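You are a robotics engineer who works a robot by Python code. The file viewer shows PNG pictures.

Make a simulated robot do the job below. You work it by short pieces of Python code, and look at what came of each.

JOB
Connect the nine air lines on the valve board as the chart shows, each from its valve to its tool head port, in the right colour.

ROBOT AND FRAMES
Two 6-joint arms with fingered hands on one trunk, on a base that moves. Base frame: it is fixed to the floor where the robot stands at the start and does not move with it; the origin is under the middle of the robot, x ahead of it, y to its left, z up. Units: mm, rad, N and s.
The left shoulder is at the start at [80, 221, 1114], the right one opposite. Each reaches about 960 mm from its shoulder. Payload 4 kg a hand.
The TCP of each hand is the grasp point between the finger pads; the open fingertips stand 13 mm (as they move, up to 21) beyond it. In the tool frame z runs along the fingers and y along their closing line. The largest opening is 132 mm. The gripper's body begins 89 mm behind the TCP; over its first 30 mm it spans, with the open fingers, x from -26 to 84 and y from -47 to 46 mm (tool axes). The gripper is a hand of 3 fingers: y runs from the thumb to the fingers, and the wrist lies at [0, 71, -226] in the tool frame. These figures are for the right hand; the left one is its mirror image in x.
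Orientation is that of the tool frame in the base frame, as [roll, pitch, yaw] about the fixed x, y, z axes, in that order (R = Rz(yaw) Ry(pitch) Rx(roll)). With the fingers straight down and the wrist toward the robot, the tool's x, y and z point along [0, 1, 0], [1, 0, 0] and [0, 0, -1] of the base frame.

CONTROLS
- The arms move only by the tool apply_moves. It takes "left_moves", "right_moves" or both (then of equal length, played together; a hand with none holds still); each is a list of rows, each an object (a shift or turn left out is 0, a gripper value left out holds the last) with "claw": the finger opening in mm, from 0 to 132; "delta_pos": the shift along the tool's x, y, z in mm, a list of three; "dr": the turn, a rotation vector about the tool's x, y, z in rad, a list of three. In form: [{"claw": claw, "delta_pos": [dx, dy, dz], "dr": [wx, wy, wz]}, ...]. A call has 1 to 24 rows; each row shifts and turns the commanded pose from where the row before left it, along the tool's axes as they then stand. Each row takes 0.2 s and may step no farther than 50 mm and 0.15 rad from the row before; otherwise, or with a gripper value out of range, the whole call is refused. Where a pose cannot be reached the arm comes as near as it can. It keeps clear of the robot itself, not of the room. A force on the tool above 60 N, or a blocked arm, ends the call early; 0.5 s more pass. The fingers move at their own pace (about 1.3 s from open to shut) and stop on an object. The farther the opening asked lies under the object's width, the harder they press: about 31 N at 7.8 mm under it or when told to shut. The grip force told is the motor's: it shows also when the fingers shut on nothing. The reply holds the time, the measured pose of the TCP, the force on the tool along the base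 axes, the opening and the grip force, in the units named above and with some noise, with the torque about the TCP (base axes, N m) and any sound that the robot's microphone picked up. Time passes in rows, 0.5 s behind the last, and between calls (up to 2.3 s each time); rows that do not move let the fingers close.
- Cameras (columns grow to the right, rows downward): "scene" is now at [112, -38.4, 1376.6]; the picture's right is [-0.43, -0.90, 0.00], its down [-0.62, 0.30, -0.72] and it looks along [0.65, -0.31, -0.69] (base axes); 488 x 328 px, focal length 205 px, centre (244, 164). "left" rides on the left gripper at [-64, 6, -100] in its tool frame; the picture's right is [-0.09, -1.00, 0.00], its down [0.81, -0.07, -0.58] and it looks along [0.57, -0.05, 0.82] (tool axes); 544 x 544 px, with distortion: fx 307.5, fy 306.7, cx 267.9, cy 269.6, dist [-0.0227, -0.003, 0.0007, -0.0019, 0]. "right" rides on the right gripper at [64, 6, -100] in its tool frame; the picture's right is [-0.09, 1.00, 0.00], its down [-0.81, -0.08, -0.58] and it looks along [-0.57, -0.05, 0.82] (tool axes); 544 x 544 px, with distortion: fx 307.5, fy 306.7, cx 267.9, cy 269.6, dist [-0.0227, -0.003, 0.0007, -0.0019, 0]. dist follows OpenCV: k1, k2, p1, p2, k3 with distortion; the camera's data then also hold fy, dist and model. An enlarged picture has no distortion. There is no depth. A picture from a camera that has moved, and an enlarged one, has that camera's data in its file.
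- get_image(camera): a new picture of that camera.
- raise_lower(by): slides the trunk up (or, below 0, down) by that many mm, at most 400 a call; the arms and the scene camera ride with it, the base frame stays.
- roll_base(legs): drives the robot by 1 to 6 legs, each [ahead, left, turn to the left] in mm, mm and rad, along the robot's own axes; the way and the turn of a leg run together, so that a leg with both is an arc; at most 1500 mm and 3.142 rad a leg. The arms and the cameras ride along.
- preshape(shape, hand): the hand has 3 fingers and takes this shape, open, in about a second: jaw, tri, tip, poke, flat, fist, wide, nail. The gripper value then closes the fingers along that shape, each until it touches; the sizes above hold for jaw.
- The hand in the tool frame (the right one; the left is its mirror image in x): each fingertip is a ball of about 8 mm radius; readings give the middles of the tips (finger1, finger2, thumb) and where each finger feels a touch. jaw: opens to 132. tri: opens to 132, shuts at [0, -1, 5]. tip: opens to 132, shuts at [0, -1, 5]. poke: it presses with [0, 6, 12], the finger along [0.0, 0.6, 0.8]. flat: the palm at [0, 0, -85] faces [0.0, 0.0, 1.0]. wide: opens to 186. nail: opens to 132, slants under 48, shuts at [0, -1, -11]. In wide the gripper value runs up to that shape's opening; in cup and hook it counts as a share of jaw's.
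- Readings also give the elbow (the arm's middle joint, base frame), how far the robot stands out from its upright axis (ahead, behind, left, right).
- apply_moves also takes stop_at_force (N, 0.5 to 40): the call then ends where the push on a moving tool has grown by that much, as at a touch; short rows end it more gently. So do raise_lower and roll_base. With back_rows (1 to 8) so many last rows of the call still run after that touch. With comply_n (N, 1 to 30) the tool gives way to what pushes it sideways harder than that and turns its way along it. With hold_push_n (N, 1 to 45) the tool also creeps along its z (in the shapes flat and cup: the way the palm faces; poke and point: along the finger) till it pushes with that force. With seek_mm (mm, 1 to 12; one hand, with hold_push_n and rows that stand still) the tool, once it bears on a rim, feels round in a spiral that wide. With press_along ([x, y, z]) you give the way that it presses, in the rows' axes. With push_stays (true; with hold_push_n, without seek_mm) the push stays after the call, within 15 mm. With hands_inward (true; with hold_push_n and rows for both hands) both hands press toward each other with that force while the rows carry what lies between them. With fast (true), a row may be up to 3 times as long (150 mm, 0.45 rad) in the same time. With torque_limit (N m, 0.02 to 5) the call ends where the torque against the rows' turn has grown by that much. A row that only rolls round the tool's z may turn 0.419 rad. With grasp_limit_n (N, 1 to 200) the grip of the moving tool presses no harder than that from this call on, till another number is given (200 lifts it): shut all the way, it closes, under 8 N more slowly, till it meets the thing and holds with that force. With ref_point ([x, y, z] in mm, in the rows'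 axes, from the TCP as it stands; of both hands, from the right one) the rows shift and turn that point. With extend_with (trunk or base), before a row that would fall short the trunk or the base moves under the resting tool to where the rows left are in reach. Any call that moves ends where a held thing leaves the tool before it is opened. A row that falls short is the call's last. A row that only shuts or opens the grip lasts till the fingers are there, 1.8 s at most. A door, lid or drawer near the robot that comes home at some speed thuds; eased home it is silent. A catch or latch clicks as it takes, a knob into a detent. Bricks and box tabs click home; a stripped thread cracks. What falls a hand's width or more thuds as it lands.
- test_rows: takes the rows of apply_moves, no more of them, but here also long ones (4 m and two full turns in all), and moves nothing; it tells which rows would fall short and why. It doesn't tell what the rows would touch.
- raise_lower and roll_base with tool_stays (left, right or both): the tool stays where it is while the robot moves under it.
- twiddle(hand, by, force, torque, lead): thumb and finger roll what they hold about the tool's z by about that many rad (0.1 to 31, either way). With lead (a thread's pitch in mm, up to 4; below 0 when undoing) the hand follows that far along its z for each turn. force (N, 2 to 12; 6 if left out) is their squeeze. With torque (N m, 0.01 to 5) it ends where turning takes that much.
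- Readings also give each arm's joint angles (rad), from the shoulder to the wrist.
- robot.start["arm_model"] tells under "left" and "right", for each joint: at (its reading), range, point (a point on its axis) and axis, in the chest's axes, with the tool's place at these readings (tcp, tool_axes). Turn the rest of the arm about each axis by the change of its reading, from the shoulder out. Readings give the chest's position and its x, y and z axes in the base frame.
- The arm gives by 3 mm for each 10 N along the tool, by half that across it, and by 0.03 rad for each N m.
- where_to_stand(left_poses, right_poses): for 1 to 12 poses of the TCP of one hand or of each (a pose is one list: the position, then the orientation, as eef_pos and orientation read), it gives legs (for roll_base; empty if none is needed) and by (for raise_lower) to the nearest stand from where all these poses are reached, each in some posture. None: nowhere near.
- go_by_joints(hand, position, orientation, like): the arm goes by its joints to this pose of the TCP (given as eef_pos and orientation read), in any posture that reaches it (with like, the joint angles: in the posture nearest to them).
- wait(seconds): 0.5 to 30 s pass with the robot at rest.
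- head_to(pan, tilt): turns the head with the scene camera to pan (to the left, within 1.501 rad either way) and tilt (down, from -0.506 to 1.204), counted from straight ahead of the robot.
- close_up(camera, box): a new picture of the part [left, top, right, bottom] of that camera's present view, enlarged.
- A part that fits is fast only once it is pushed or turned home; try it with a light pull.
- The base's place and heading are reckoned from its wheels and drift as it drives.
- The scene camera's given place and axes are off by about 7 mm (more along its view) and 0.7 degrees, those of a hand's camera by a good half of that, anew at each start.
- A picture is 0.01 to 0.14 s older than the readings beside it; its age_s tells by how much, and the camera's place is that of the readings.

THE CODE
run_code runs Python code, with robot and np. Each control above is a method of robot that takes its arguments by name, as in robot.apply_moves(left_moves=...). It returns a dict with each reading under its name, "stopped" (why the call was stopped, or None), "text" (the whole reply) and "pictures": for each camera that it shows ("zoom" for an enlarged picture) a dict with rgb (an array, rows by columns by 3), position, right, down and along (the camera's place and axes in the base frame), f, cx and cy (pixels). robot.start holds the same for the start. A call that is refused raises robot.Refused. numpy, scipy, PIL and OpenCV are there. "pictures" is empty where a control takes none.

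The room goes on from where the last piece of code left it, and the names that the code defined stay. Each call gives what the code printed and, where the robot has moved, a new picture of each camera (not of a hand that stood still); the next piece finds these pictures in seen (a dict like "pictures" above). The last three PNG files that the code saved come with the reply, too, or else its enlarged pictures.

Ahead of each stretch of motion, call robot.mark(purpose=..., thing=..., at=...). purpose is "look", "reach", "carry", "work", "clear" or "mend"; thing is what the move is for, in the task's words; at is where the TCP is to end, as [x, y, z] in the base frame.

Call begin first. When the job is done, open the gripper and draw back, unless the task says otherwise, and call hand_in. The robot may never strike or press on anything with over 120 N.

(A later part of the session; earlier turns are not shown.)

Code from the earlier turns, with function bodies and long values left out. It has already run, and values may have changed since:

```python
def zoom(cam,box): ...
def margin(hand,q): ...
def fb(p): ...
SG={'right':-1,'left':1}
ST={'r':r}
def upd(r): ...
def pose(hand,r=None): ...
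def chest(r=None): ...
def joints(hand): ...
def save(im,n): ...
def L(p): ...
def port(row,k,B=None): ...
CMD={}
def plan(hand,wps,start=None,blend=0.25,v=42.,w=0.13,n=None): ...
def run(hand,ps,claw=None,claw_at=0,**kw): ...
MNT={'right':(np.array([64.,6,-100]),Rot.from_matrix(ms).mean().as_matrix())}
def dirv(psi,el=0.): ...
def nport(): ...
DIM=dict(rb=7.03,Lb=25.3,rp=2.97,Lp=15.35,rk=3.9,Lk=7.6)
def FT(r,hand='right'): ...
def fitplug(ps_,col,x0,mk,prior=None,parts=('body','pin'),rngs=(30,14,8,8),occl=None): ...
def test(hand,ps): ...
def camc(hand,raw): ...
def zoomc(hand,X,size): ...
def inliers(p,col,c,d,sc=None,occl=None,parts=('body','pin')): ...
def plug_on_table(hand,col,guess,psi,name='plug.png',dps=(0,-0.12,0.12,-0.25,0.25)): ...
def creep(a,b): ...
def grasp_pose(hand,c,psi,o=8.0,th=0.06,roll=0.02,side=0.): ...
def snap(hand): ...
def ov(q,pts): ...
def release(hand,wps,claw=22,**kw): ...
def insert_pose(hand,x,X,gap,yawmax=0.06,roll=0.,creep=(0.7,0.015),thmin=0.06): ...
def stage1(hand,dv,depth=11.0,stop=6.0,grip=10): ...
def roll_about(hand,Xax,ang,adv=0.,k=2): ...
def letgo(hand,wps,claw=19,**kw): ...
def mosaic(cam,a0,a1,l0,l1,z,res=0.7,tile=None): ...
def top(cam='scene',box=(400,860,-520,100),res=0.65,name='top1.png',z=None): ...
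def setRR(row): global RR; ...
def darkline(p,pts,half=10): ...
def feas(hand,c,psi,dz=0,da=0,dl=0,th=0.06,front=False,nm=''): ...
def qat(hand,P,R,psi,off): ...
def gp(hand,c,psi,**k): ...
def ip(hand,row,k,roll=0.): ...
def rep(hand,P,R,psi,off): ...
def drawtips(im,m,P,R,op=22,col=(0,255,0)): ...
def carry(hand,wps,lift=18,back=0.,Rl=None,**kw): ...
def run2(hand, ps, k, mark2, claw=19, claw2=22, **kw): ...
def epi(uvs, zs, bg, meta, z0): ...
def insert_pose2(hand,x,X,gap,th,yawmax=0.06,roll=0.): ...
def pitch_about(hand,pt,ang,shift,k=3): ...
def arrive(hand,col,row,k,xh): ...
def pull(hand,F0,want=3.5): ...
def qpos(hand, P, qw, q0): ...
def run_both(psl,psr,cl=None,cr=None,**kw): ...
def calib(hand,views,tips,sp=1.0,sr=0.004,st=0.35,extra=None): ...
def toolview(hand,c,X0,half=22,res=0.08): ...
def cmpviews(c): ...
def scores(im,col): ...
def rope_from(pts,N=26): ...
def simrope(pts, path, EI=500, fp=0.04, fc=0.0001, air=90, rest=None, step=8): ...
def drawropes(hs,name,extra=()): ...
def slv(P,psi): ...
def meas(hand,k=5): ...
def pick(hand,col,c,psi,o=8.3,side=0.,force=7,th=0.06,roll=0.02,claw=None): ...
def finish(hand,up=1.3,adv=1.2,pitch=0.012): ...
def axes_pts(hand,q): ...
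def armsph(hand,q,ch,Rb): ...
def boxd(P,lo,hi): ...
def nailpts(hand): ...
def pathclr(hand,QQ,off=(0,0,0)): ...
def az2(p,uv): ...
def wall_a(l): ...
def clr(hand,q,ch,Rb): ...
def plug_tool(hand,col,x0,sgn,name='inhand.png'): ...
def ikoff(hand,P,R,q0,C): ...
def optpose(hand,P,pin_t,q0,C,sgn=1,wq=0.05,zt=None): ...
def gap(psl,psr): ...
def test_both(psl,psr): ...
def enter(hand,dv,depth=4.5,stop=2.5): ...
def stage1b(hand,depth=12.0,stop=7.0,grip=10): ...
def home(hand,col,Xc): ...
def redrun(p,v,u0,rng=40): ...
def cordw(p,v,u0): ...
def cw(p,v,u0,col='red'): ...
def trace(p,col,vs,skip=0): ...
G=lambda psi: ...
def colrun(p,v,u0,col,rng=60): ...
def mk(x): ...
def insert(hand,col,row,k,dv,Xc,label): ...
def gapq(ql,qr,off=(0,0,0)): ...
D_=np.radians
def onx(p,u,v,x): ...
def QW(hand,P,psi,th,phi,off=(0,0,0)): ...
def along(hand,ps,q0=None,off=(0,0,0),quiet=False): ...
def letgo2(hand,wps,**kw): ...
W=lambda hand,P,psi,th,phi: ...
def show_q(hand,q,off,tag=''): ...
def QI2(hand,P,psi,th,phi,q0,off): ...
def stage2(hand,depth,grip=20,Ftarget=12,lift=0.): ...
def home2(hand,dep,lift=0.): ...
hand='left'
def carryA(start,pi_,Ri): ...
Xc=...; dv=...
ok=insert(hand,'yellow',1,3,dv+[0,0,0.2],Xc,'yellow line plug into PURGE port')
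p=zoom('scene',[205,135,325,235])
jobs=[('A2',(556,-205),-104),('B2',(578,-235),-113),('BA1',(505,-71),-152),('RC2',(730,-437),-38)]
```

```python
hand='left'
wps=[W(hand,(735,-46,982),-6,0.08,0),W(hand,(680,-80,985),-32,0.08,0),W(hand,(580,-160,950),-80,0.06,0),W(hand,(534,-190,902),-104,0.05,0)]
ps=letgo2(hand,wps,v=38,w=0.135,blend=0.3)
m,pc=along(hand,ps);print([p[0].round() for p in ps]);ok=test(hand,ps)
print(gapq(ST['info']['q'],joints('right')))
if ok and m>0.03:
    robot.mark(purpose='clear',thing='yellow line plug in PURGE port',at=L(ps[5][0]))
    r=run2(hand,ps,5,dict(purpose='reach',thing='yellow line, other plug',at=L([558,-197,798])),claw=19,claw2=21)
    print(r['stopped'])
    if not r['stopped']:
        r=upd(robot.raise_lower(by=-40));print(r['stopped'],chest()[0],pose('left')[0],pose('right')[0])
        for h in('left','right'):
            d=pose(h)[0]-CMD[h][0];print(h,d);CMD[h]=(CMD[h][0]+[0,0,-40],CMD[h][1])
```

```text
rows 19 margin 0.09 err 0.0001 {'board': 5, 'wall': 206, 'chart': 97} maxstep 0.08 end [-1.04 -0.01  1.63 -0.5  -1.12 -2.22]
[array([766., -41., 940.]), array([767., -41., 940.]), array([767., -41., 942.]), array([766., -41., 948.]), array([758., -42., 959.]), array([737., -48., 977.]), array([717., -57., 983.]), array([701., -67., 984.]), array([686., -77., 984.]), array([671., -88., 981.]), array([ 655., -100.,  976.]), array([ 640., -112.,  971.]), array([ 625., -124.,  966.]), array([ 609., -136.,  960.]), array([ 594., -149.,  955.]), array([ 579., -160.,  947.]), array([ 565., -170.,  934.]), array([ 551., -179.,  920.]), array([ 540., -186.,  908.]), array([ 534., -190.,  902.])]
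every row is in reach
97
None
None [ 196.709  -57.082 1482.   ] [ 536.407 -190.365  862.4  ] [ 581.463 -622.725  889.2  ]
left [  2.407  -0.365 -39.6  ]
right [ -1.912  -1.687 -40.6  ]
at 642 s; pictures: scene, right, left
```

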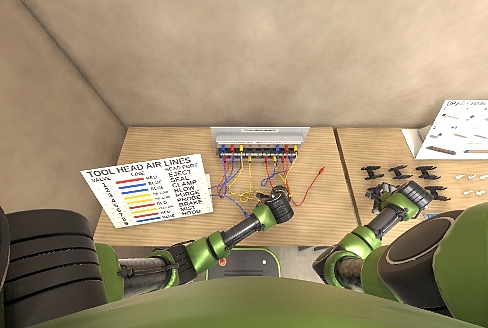

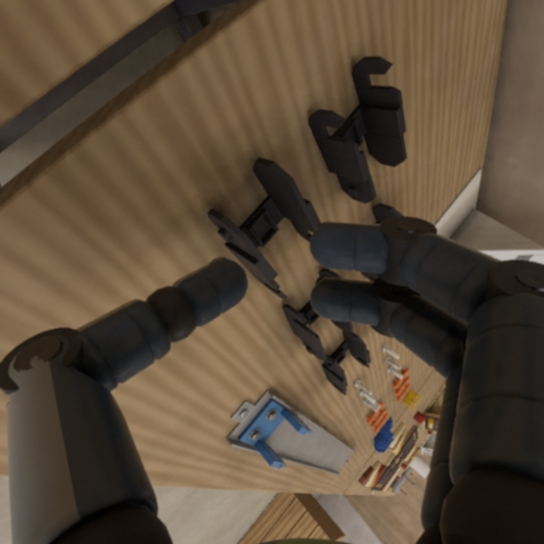

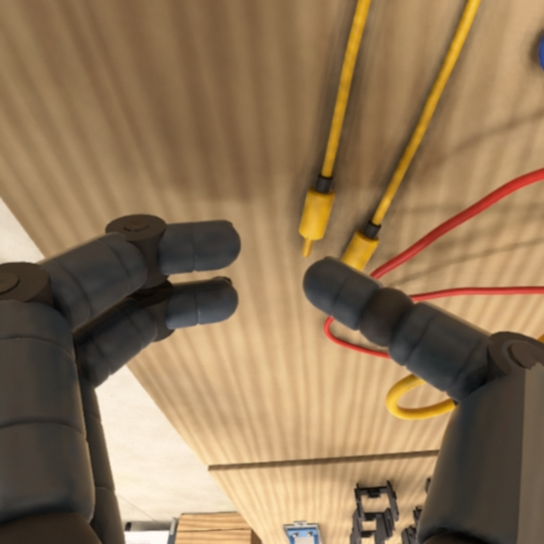

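```python
def plug3(hand,col,guess,psi,name='plug.png'):
    c,psi=plug_on_table(hand,col,guess,psi,name=name)
    dd=np.linalg.norm(c-CMD[hand][0]-CMD[hand][1]@MNT[hand][0]);p=zoomc(hand,c,max(90,75*307/dd))
    x,inf=fitplug([p],col,[c[0],c[1],c[2]+1,psi,0.0],lambda x:(np.array(x[:3]),dirv(x[3],x[4]),DIM),prior=lambda x:np.array([(x[2]-805)/3,x[4]/0.1]),rngs=(20,12,8,8))
    k=inliers(p,col,x[:3],dirv(x[3],x[4]));print('3d',x[:3].round(1),np.degrees(x[3:]).round(1),k,inf['n'],inf['med']);save(inf['ims'][0],name)
    return x
x=plug3(hand,'yellow',(556,-205),D_(-104))
T,A=CMD[hand]
p=camc(hand,zoom('left',[350,140,544,334]));save(p['rgb'],'z1.png')
tr=trace(p,'red',[(130,470),(170,390),(220,310),(280,210),(340,125)])
p2=zoom('scene',[205,135,325,235]);save(p2['rgb'],'z2.png')
```

```text
plug [ 555.933 -204.978] -106.2 inl 112 of 131 0.38
3d [ 555.9 -204.1  805. ] [-106.4    0.1] 115 133 0.27
red 130 [ 638.1 -190.2  828.6] [ -26.6 -101.1   32.1]
red 170 [ 627.1 -193.8  831.7] [-20.4 -91.3  29.3]
red 220 [ 616.  -200.   833.2] [-11.5 -82.   28.2]
red 280 [ 604.2 -211.1  830.9] [  1.9 -73.3  31.2]
red 340 [ 587.4 -214.6  840.1] [  9.8 -57.8  22.4]
at 642 s; pictures: plug.png, z1.png, z2.png
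```

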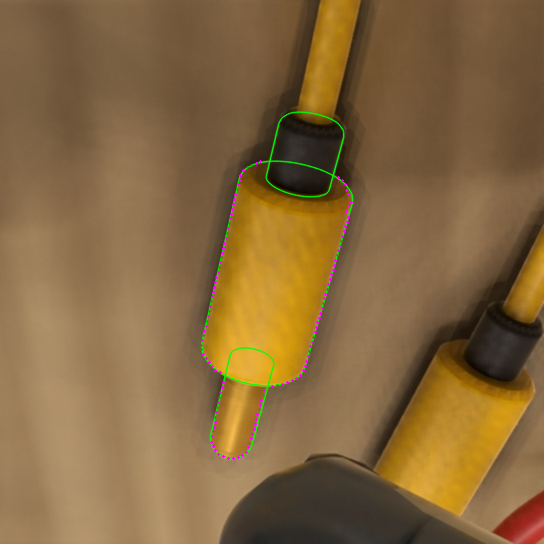

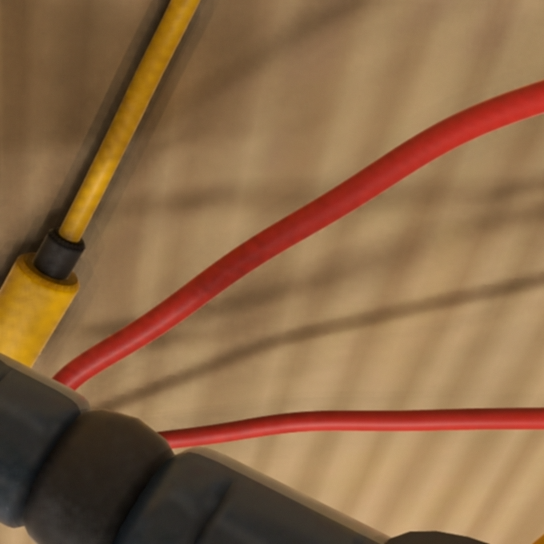

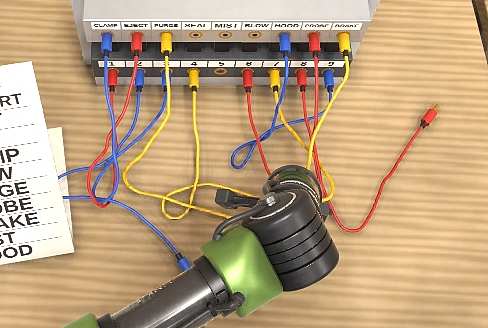

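```python
c=np.array([x[0],x[1]-0.4,804.]);psi=x[3]
pg,Rg=grasp_pose(hand,c,psi,o=8,th=0.05,roll=-0.01)
X5=port(0,5)+[0,-1.8,0.3]
pi_,Ri=insert_pose(hand,np.array([8.2,0.6,-6.2,-0.045,0.049]),X5,13.0,roll=-0.12,creep=(0.3,0));print(pi_)
def carryA2(start,pi_,Ri):
    T,A=start
    p1=[(T,A),(T+[-0.5,0.5,4],A),(T+[-2,3,11],A)]
    return p1+plan(hand,[W(hand,(560,-178,828),-92,0.05,-0.01),W(hand,(590,-138,848),-55,0.05,-0.04),W(hand,(650,-116,853),-14,0.05,-0.09),(np.array([700,-116,pi_[2]+7]),Ri),(pi_,Ri)],start=p1[-1],v=28,w=0.14,blend=0.3)[1:]
psx=carryA2((pg,Rg),pi_,Ri)
psy=psx+[(pi_+nport()*34,Ri)]
m,pc=along(hand,[CMD[hand]]+psy);print([p[0].round() for p in psx]);test(hand,[CMD[hand]]+psy)
print(min(gapq(q,joints('right')) for q in ST['info']['QQ'][::3]))
```

```text
[ 742.71  -122.16   840.785]
rows 21 margin 0.23 err 0.0001 {'board': -15, 'wall': 192, 'chart': 150} maxstep 0.19 end [-0.59  0.74  0.46 -0.51 -1.5  -0.86]
[array([ 558., -197.,  798.]), array([ 557., -197.,  802.]), array([ 556., -194.,  810.]), array([ 557., -191.,  813.]), array([ 559., -184.,  821.]), array([ 562., -175.,  829.]), array([ 568., -167.,  833.]), array([ 574., -159.,  838.]), array([ 581., -150.,  842.]), array([ 587., -142.,  846.]), array([ 596., -136.,  848.]), array([ 607., -132.,  849.]), array([ 618., -128.,  850.]), array([ 629., -124.,  851.]), array([ 641., -120.,  852.]), array([ 658., -117.,  852.]), array([ 685., -116.,  849.]), array([ 711., -118.,  846.]), array([ 732., -121.,  842.]), array([ 743., -122.,  841.])]
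every row is in reach
111
at 642 s; pictures: scene
```

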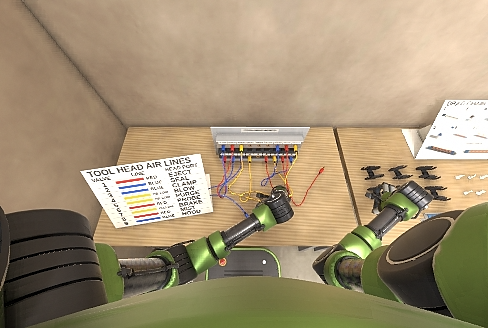

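```python
robot.mark(purpose='reach',thing='yellow line, other plug',at=L(pg))
T,A=CMD[hand]
ps=plan(hand,[(pg+[-5,1,30],Rg)],v=18);r=run(hand,ps[:-1] if len(ps)>3 else ps)
H_=pick(hand,'yellow',c,psi,o=8,side=0,force=8,th=0.05,roll=-0.01,claw=20)
print('in hand',None if H_ is None else H_[0],ST['inl'],ST['r']['left_grip_width'])
if H_ is not None and abs(H_[0][0])>6.0 and H_[0][2]<-4.0 and ST['r']['left_grip_width']>6:
    setRR(0)
    pi_,Ri=insert_pose(hand,H_[0],X5,13.0,roll=-0.12,creep=(0.3,0),thmin=0.07)
    robot.mark(purpose='carry',thing='yellow line plug to valve 5',at=L(pi_))
    ps=carryA2(CMD[hand],pi_,Ri);m,pc=along(hand,ps)
    r=run(hand,ps)
    print(r['left_grip_width'],r['left_gripper_force'],r.get('left_touch'),FT(r,hand))
    if not r['stopped']:
        xh,ch_,dh,dv,Xc=arrive(hand,'yellow',0,5,H_[0]);print(xh,dv,Xc)
```

```text
in hand [ 7.7 -0.2 -2.2] yaw 0.3 el 2.8 tip [35.7 -0.1 -0.8] inl 294 of 301 0.27
down 799.0 [None, None, [-5.1, -17.7, -2.0]] [ 0.236 -0.245  0.15 ]
in hand [ 7.5 -0.3 -6. ] yaw 0.3 el 2.8 tip [35.5 -0.1 -4.6] inl 286 of 296 0.28
shut 7.6 7.9 [[-11.9, 11.5, -10.6], [12.0, 12.5, -9.4], [-0.7, -13.1, -12.2]] [[-10.8, 5.1, -10.1], [11.4, 7.2, -9.2], [0.0, -6.0, -10.8]] 798.6
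in hand [ 7.5  0.4 -6.2] yaw -2.8 el 2.8 tip [35.4 -1.  -4.8] inl 148 of 183 0.6
in hand [ 7.482  0.392 -6.222 -0.049  0.049] 148 7.6
rows 19 margin 0.23 err 0.0 {'board': 18, 'wall': 228, 'chart': 150} maxstep 0.07 end [-0.63  0.57  0.77 -0.5  -1.64 -0.9 ]
7.1 8.2 [[-12.3, 4.7, -8.7], [10.7, 7.7, -8.0], [-0.2, -5.8, -10.1]] (array([ 0.59 , -0.248,  0.4  ]), array([ 0.003, -0.01 ,  0.02 ]))
in hand [ 7.5  0.7 -5.6] yaw -2.8 el 2.5 tip [35.4 -0.7 -4.3] inl 102 of 156 0.61
ring off [ 0.  -1.7 -1.7] r 9.579 cov 0.92 range diff -2.3
port - tip [12.1  0.6 -1.1] port [ 790.6 -121.3  846.2]
world pitch 1.4 yaw 0.7
[ 7.46   0.655 -5.575 -0.049  0.044] [12.067  0.585 -1.106] [ 790.568 -121.344  846.222]
at 652 s; pictures: scene, left, inhand0.png, inhand.png, look.png
```

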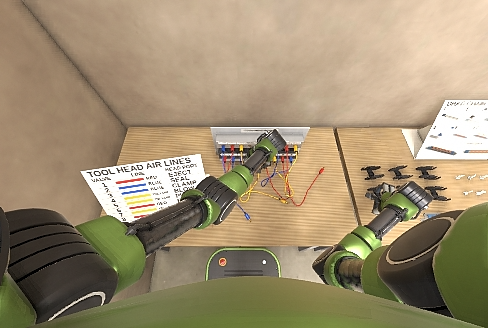

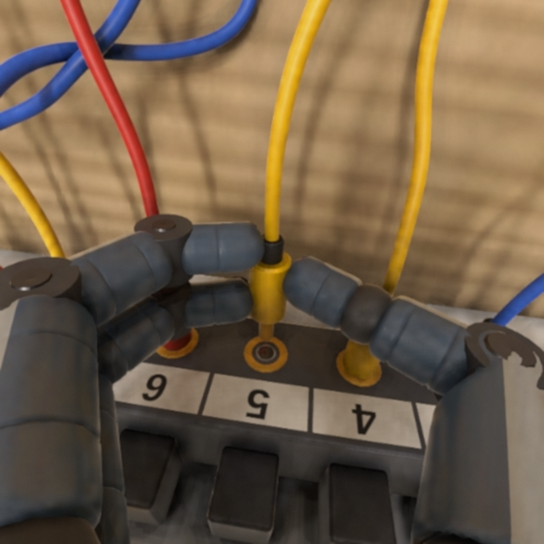

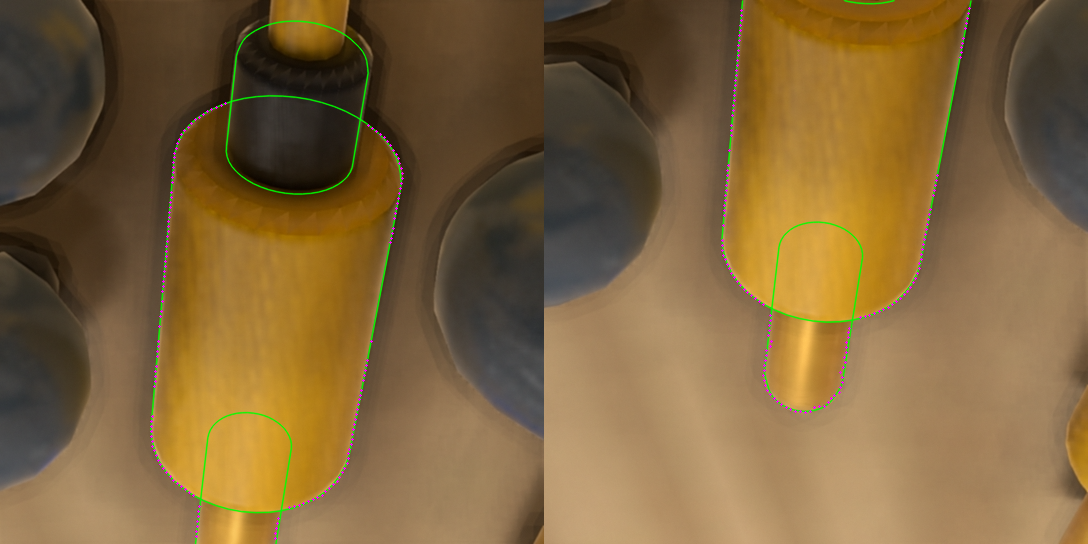

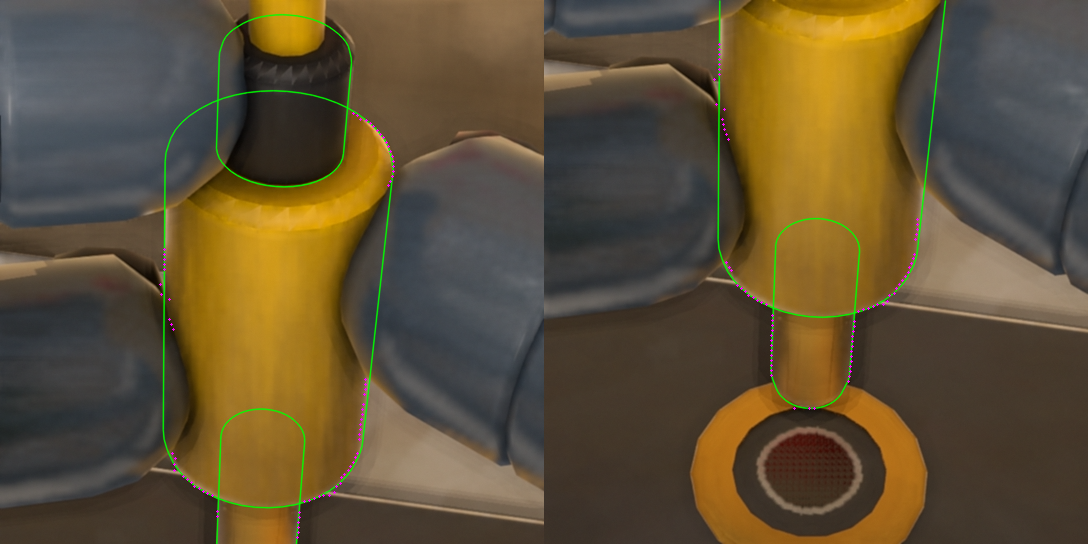

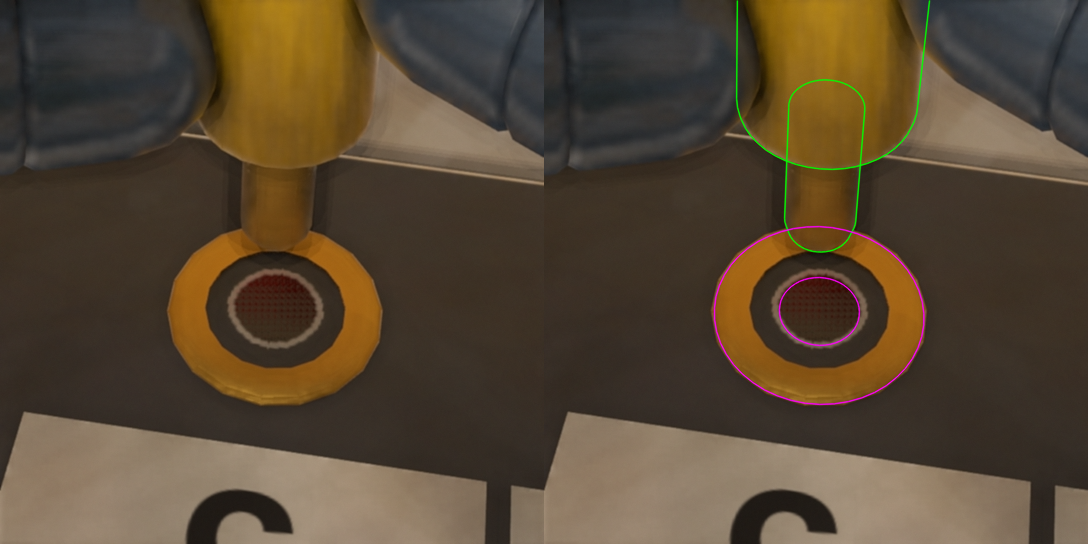

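```python
ok=insert(hand,'yellow',0,5,dv+[0,0,0.2],Xc,'yellow line plug into valve 5');print(ok)
```

```text
enter: stopped in row 6 (left hand): the force on the tool changed by as much F (array([-0.232,  1.182,  1.3  ]), array([-0.109, -0.02 ,  0.   ])) grip 6.9 [[-11.6, 4.8, -8.7], [10.8, 6.6, -7.2], [0.3, -5.8, -9.8]] depth 0.6
ring (array([ 790.8, -121.1,  846.6]), 0.86) depth 1.3 yaw,pitch [1.1 4.2] [ 0.1 -0.2] inl 54 68
False
at 653 s; pictures: scene, left, inport.png, snap.png
```

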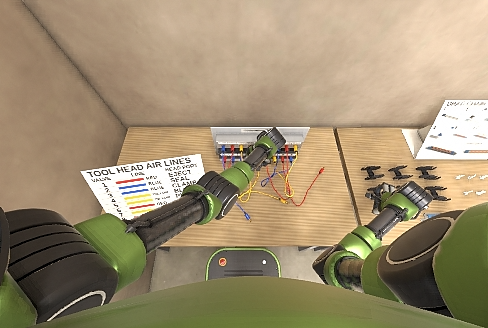

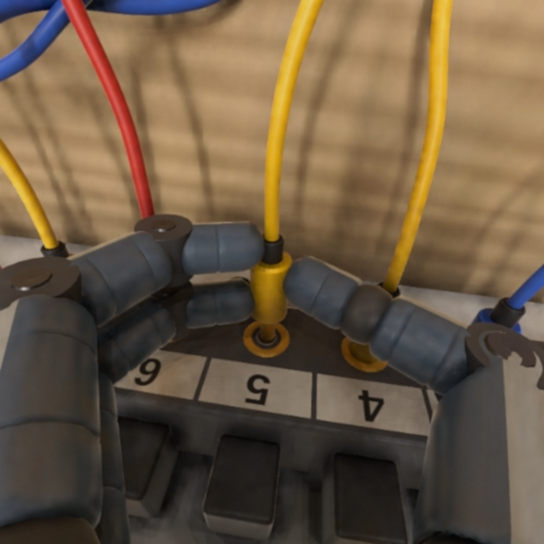

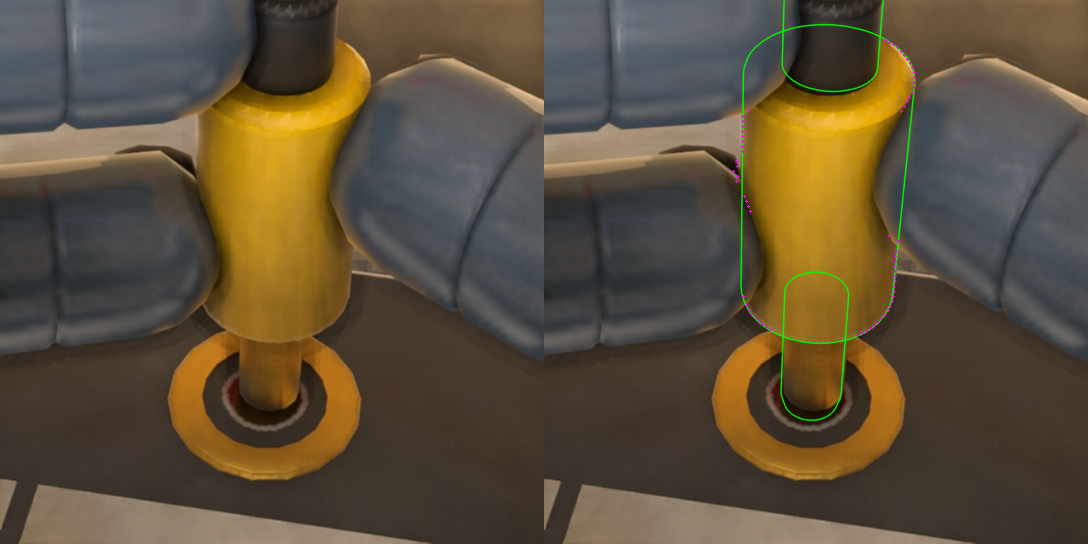

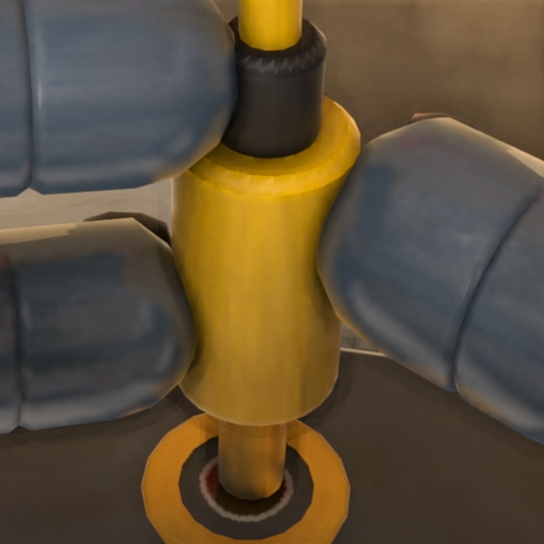

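```python
ST['depth']=1.0
ok=home(hand,'yellow',Xc);print(ok)
```

```text
in: None F (array([-6.922,  0.943,  3.   ]), array([-0.073, -0.073, -0.02 ])) grip 7.7 9.8 [[-9.8, 5.5, -8.7], [10.1, 7.3, -8.8], [-0.7, -6.1, -10.8]] depth by arm 8.7
ring (array([ 791.7, -120.8,  848.8]), 0.67) depth 9.1 yaw,pitch [1.4 2.3] [-0.2 -0.3] inl 37 62
home: ['heard: snap'] None F (array([-11.588,   1.852,   2.52 ]), array([-0.156, -0.221, -0.09 ])) grip 7.4 19.9 [[-9.5, 5.3, -7.3], [11.0, 6.9, -8.7], [0.3, -6.3, -12.1]] [ 771.146 -121.723  840.569]
pull [3.44  1.685 2.35 ] grip 13.8 7.4 cmd [ 768.026 -121.714  840.306] meas [ 770.257 -121.384  840.2  ] None None
True
at 658 s; pictures: scene, left, inport.png, snap.png
```

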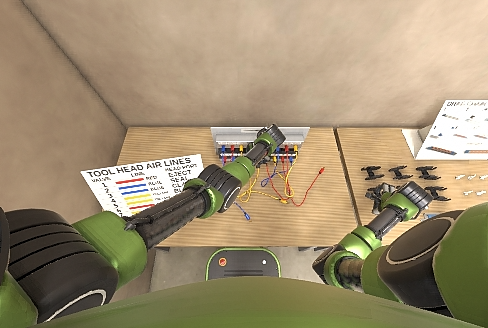

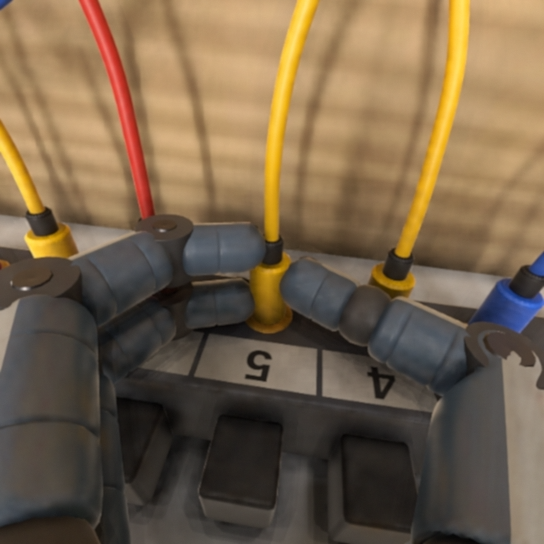

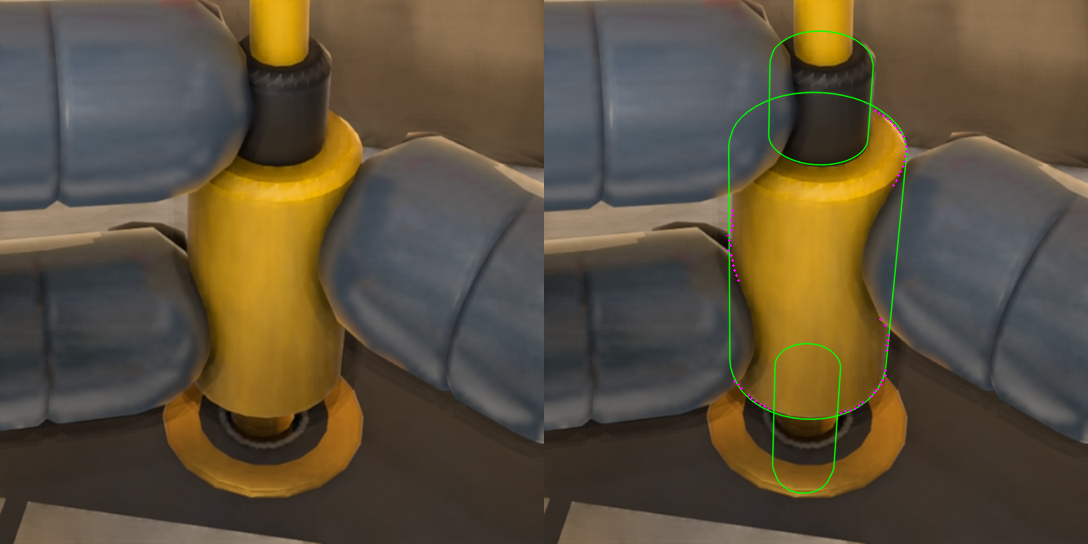

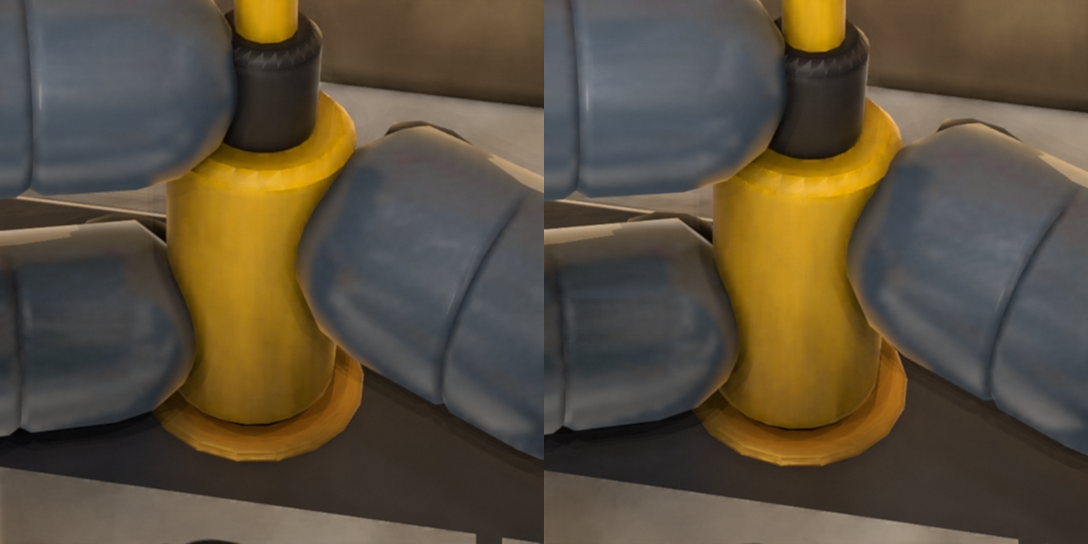

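```python
p=zoom('scene',[205,130,325,230]);save(p['rgb'],'z1.png')
top(box=(420,860,-480,180),res=0.7)
```

```text
at 658 s; pictures: z1.png, top1.png
```

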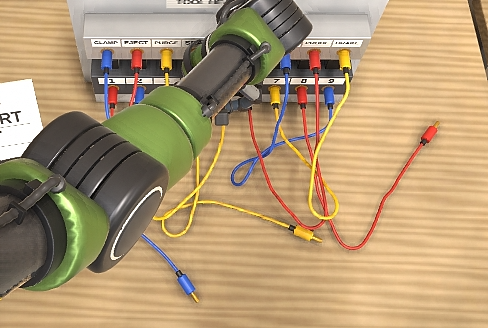

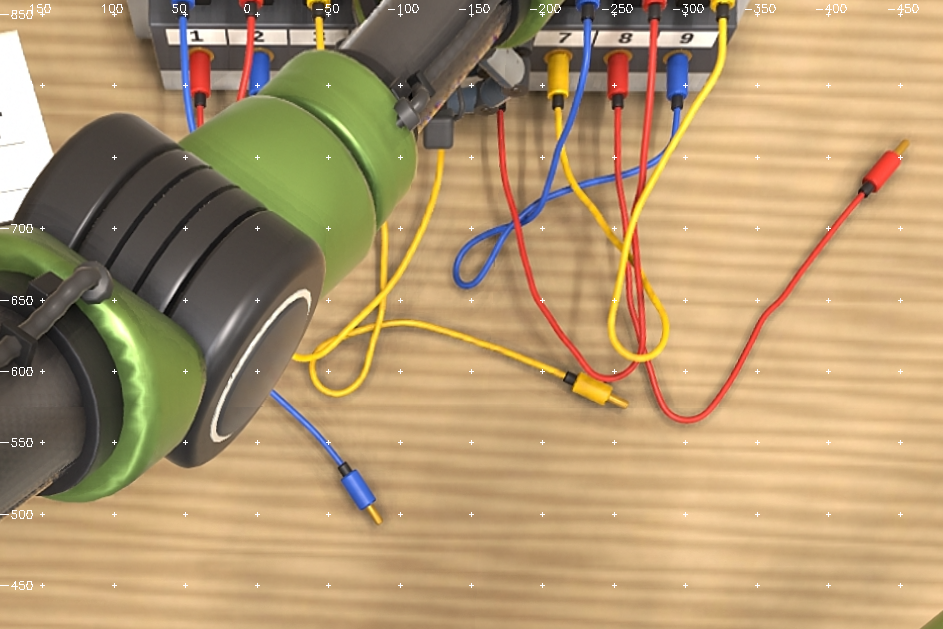

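```python
T,A=CMD[hand];T=T+nport()*1.0
p1=[CMD[hand],(T+[0,0,0.0],A),(T+[-0.5,0.3,2.5],A),(T+[-3,0.8,8],A)]
wps=[(T+[-12,2,24],A),W(hand,(715,-120,885),-6,0.07,-0.08),W(hand,(660,-130,892),-32,0.06,-0.04),W(hand,(590,-162,880),-80,0.05,0),W(hand,(553,-197,848),-113,0.05,-0.01)]
ps=p1+plan(hand,wps,start=p1[-1],v=36,w=0.135,blend=0.3)[1:]
m,pc=along(hand,ps);print([p[0].round() for p in ps]);ok=test(hand,ps)
print(min(gapq(q,joints('right')) for q in ST['info']['QQ'][::3]))
if ok and m>0.03:
    robot.mark(purpose='clear',thing='yellow line plug in valve 5',at=L(ps[5][0]))
    r=run2(hand,ps,5,dict(purpose='reach',thing='yellow line of valve 4, free plug',at=L([581,-228,798])),claw=18,claw2=21)
    print(r['stopped'],FT(r,hand))
    x=plug3(hand,'yellow',(578,-235),D_(-113))
    p2=zoom('scene',[205,130,325,230]);save(p2['rgb'],'z2.png')
```

```text
rows 20 margin 0.2 err 0.0001 {'board': -7, 'wall': 203, 'chart': 158} maxstep 0.11 end [-0.98  0.03  1.55 -0.39 -0.99 -2.43]
[array([ 768., -122.,  840.]), array([ 769., -122.,  840.]), array([ 769., -121.,  843.]), array([ 766., -121.,  848.]), array([ 756., -120.,  858.]), array([ 733., -120.,  875.]), array([ 704., -122.,  886.]), array([ 687., -125.,  889.]), array([ 671., -128.,  890.]), array([ 657., -132.,  891.]), array([ 645., -137.,  889.]), array([ 634., -142.,  888.]), array([ 623., -147.,  886.]), array([ 611., -152.,  884.]), array([ 600., -157.,  882.]), array([ 590., -163.,  878.]), array([ 581., -171.,  872.]), array([ 572., -179.,  864.]), array([ 563., -187.,  857.]), array([ 556., -194.,  851.]), array([ 553., -197.,  848.])]
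every row is in reach
121
None (array([-0.81,  0.29, -1.1 ]), array([ 0.019,  0.005, -0.06 ]))
plug [ 581.636 -234.533] -112.3 inl 50 of 61 0.87
3d [ 581.6 -234.2  804.1] [-111.8   -3. ] 58 61 0.54
at 663 s; pictures: scene, left, plug.png, z2.png
```

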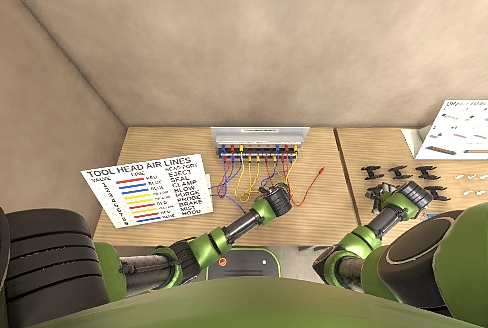

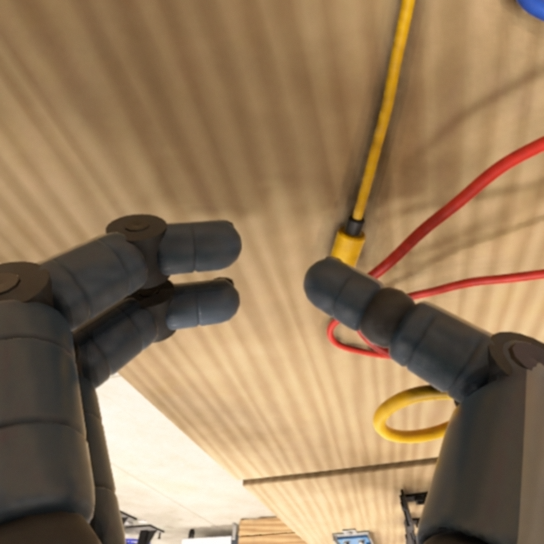

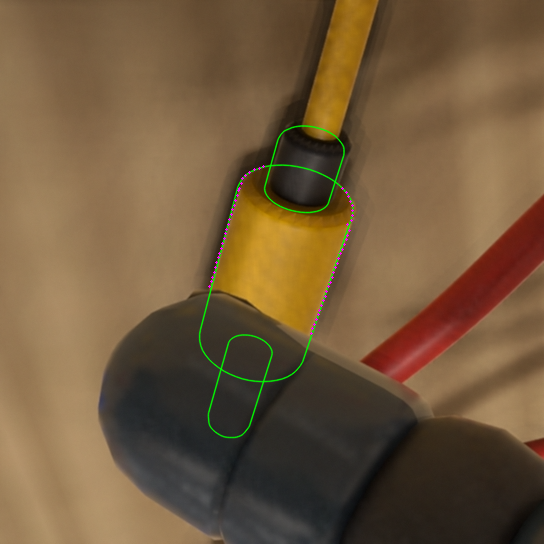

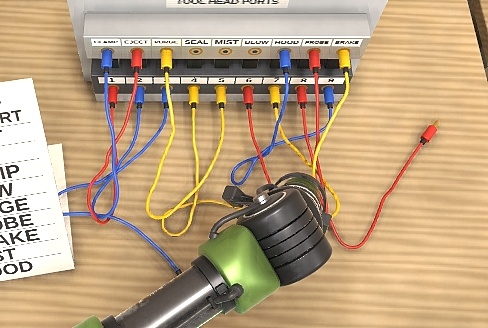

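```python
c=np.array([x[0],x[1],804.]);psi=D_(-112.3)
pg,Rg=grasp_pose(hand,c,psi,o=8,th=0.05,roll=-0.01);print(pg)
ps=plan(hand,[(np.array([560,-202,821.]),Rg),(pg+[-9,7,18],Rg),(pg+[0,0,17],Rg)],v=16,blend=0.12)
m,pc=along(hand,ps);print([p[0].round() for p in ps])
r=run(hand,ps);print(FT(r,hand),r.get('left_touch'))
x=plug3(hand,'yellow',c[:2],psi)
p2=zoom('scene',[235,150,325,225]);save(p2['rgb'],'z2.png')
```

```text
[ 584.307 -227.012  798.5  ]
rows 6 margin 0.58 err 0.0001 {'board': 138, 'wall': 363, 'chart': 203} maxstep 0.03 end [-0.96  0.16  1.29 -0.44 -0.86 -2.36]
[array([ 553., -197.,  848.]), array([ 554., -198.,  843.]), array([ 557., -200.,  832.]), array([ 563., -206.,  822.]), array([ 572., -216.,  818.]), array([ 580., -223.,  816.]), array([ 584., -227.,  816.])]
(array([ 0.206, -0.357, -0.2  ]), array([0.017, 0.015, 0.   ])) None
plug [ 579.85  -235.183] -114.2 inl 90 of 117 0.99
3d [ 580.  -234.6  804.6] [-114.9    0.7] 92 118 0.56
at 665 s; pictures: scene, left, plug.png, z2.png
```

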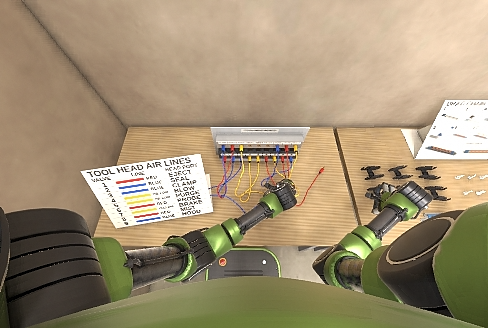

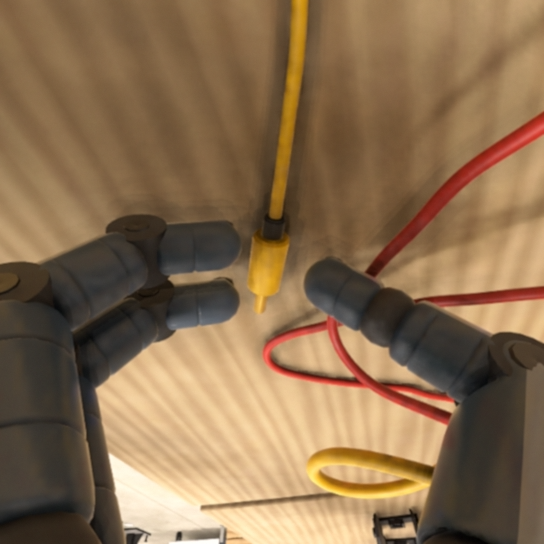

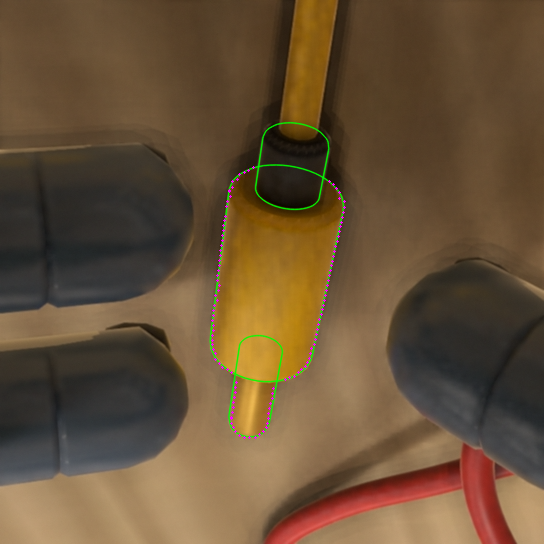

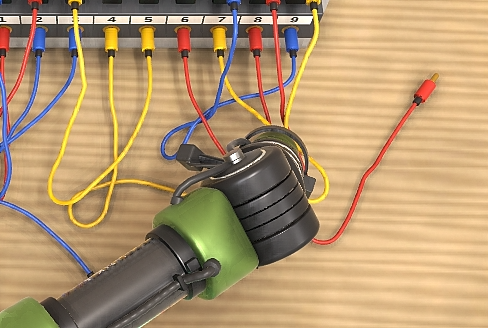

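```python
T,A=CMD[hand]
p=camc(hand,zoom('left',[290,210,450,370]));save(p['rgb'],'z1.png')
tr=trace(p,'red',[(90,390),(140,340),(185,300),(400,145),(440,160),(480,185)])
c=np.array([x[0],x[1],804.]);psi=D_(-114.5)
pg,Rg=grasp_pose(hand,c,psi,o=8,th=0.05,roll=-0.01);print(pg)
X6=port(1,6)+[0,-1.6,-0.8]
pi_,Ri=insert_pose(hand,np.array([8.0,0.6,-6.2,-0.045,0.049]),X6,13.0,roll=-0.13,creep=(0.3,0));print(pi_)
def carryB(start,pi_,Ri):
    T,A=start
    p1=[(T,A),(T+[-1,1.5,4],A),(T+[-5,6,10],A)]
    return p1+plan(hand,[W(hand,(566,-203,828),-108,0.05,-0.01),W(hand,(590,-176,872),-72,0.05,-0.04),W(hand,(650,-160,918),-26,0.04,-0.09),(np.array([705,-158,pi_[2]-1]),Ri),(pi_,Ri)],start=p1[-1],v=28,w=0.14,blend=0.3)[1:]
psx=carryB((pg,Rg),pi_,Ri)
psy=psx+[(pi_+nport()*34,Ri)]
m,pc=along(hand,[CMD[hand]]+psy);print([p[0].round() for p in psx]);test(hand,[CMD[hand]]+psy)
print(min(gapq(q,joints('right')) for q in ST['info']['QQ'][::3]))
```

```text
red 90 [ 628.7 -225.9  821.4] [-17.6 -40.7  -6.4]
red 140 [ 624.6 -232.9  818.3] [ -9.7 -39.5  -2.9]
red 185 [ 620.7 -240.2  815.2] [ -1.7 -38.7   0.6]
red 400 [ 597.6 -207.4  866.6] [-20.6  -5.3 -52.1]
red 440 [ 598.3 -407.1  716.8] [156.2 -80.2 107.4]
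red 480 [ 600.2 -285.6  817. ] [ 48.2 -36.9   1.3]
[ 582.978 -227.512  798.5  ]
[ 742.993 -162.032  940.28 ]
rows 21 margin 0.04 err 0.0 {'board': -5, 'wall': 194, 'chart': 187} maxstep 0.1 end [-0.65  0.69  0.86 -0.5  -1.83 -0.98]
[array([ 583., -228.,  798.]), array([ 582., -226.,  802.]), array([ 578., -222.,  808.]), array([ 574., -214.,  816.]), array([ 570., -203.,  830.]), array([ 573., -195.,  841.]), array([ 578., -189.,  851.]), array([ 584., -183.,  860.]), array([ 590., -178.,  870.]), array([ 598., -174.,  878.]), array([ 609., -171.,  886.]), array([ 619., -168.,  894.]), array([ 629., -166.,  902.]), array([ 640., -163.,  910.]), array([ 652., -161.,  918.]), array([ 668., -159.,  925.]), array([ 686., -159.,  932.]), array([ 710., -159.,  938.]), array([ 732., -161.,  940.]), array([ 743., -162.,  940.])]
every row is in reach
124
at 665 s; pictures: scene, z1.png
```

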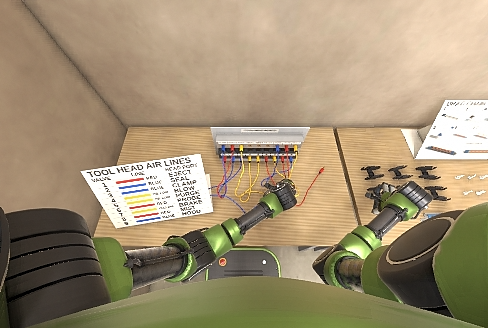

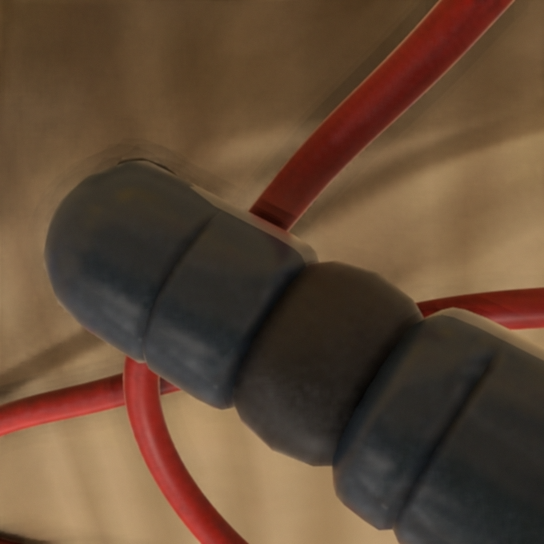

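```python
robot.mark(purpose='reach',thing='yellow line of valve 4, free plug',at=L(pg))
H_=pick(hand,'yellow',c,psi,o=8,side=0,force=8,th=0.05,roll=-0.01,claw=20)
print('in hand',None if H_ is None else H_[0],ST['inl'],ST['r']['left_grip_width'])
if H_ is not None and abs(H_[0][0])>6.0 and H_[0][2]<-4.0 and ST['r']['left_grip_width']>6:
    setRR(1)
    pi_,Ri=insert_pose(hand,H_[0],X6,13.0,roll=-0.13,creep=(0.3,0),thmin=0.06)
    robot.mark(purpose='carry',thing='yellow line plug to BLOW port',at=L(pi_))
    ps=carryB(CMD[hand],pi_,Ri);m,pc=along(hand,ps)
    r=run(hand,ps)
    print(r['left_grip_width'],r['left_gripper_force'],r.get('left_touch'),FT(r,hand))
    if not r['stopped']:
        xh,ch_,dh,dv,Xc=arrive(hand,'yellow',1,6,H_[0]);print(xh,dv,Xc)
```

```text
in hand [ 7.1 -0.4 -3.7] yaw 0.2 el 2.8 tip [35.1 -0.3 -2.3] inl 243 of 292 0.55
down 798.0 [None, None, [-4.1, -17.2, -2.3]] [0.165 0.151 1.75 ]
in hand [ 7.6  0.1 -6.7] yaw 0.2 el 2.8 tip [35.6  0.2 -5.3] inl 273 of 309 0.43
shut 8.0 8.1 [[-12.7, 10.7, -10.7], [11.9, 11.8, -10.8], [0.6, -12.8, -13.0]] [[-11.3, 5.4, -10.2], [11.2, 4.9, -10.4], [-0.1, -6.2, -10.5]] 798.0
in hand [ 7.6  0.3 -6.5] yaw -3.2 el 2.8 tip [35.5 -1.3 -5.1] inl 136 of 203 0.65
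in hand [ 7.623  0.265 -6.484 -0.056  0.05 ] 136 8.0
rows 19 margin 0.05 err 0.0 {'board': 29, 'wall': 228, 'chart': 187} maxstep 0.06 end [-0.68  0.58  1.04 -0.51 -1.91 -1.  ]
7.6 8.5 [[-12.1, 5.3, -8.8], [11.0, 5.6, -9.2], [-0.6, -6.6, -10.0]] (array([ 0.26, -0.55, -0.1 ]), array([-0.01 , -0.003,  0.   ]))
in hand [ 7.6  0.4 -5.9] yaw -3.7 el -0.0 tip [35.6 -1.4 -6. ] inl 142 of 172 0.69
ring off [ 0.  -1.7 -0.3] r 9.317 cov 0.94 range diff 0.0
port - tip [13.1 -0.2 -0.7] port [ 791.6 -161.4  947.5]
world pitch 3.3 yaw 1.6
[ 7.63   0.391 -5.946 -0.065 -0.001] [13.077 -0.241 -0.665] [ 791.627 -161.389  947.454]
at 672 s; pictures: scene, left, inhand0.png, inhand.png, look.png
```

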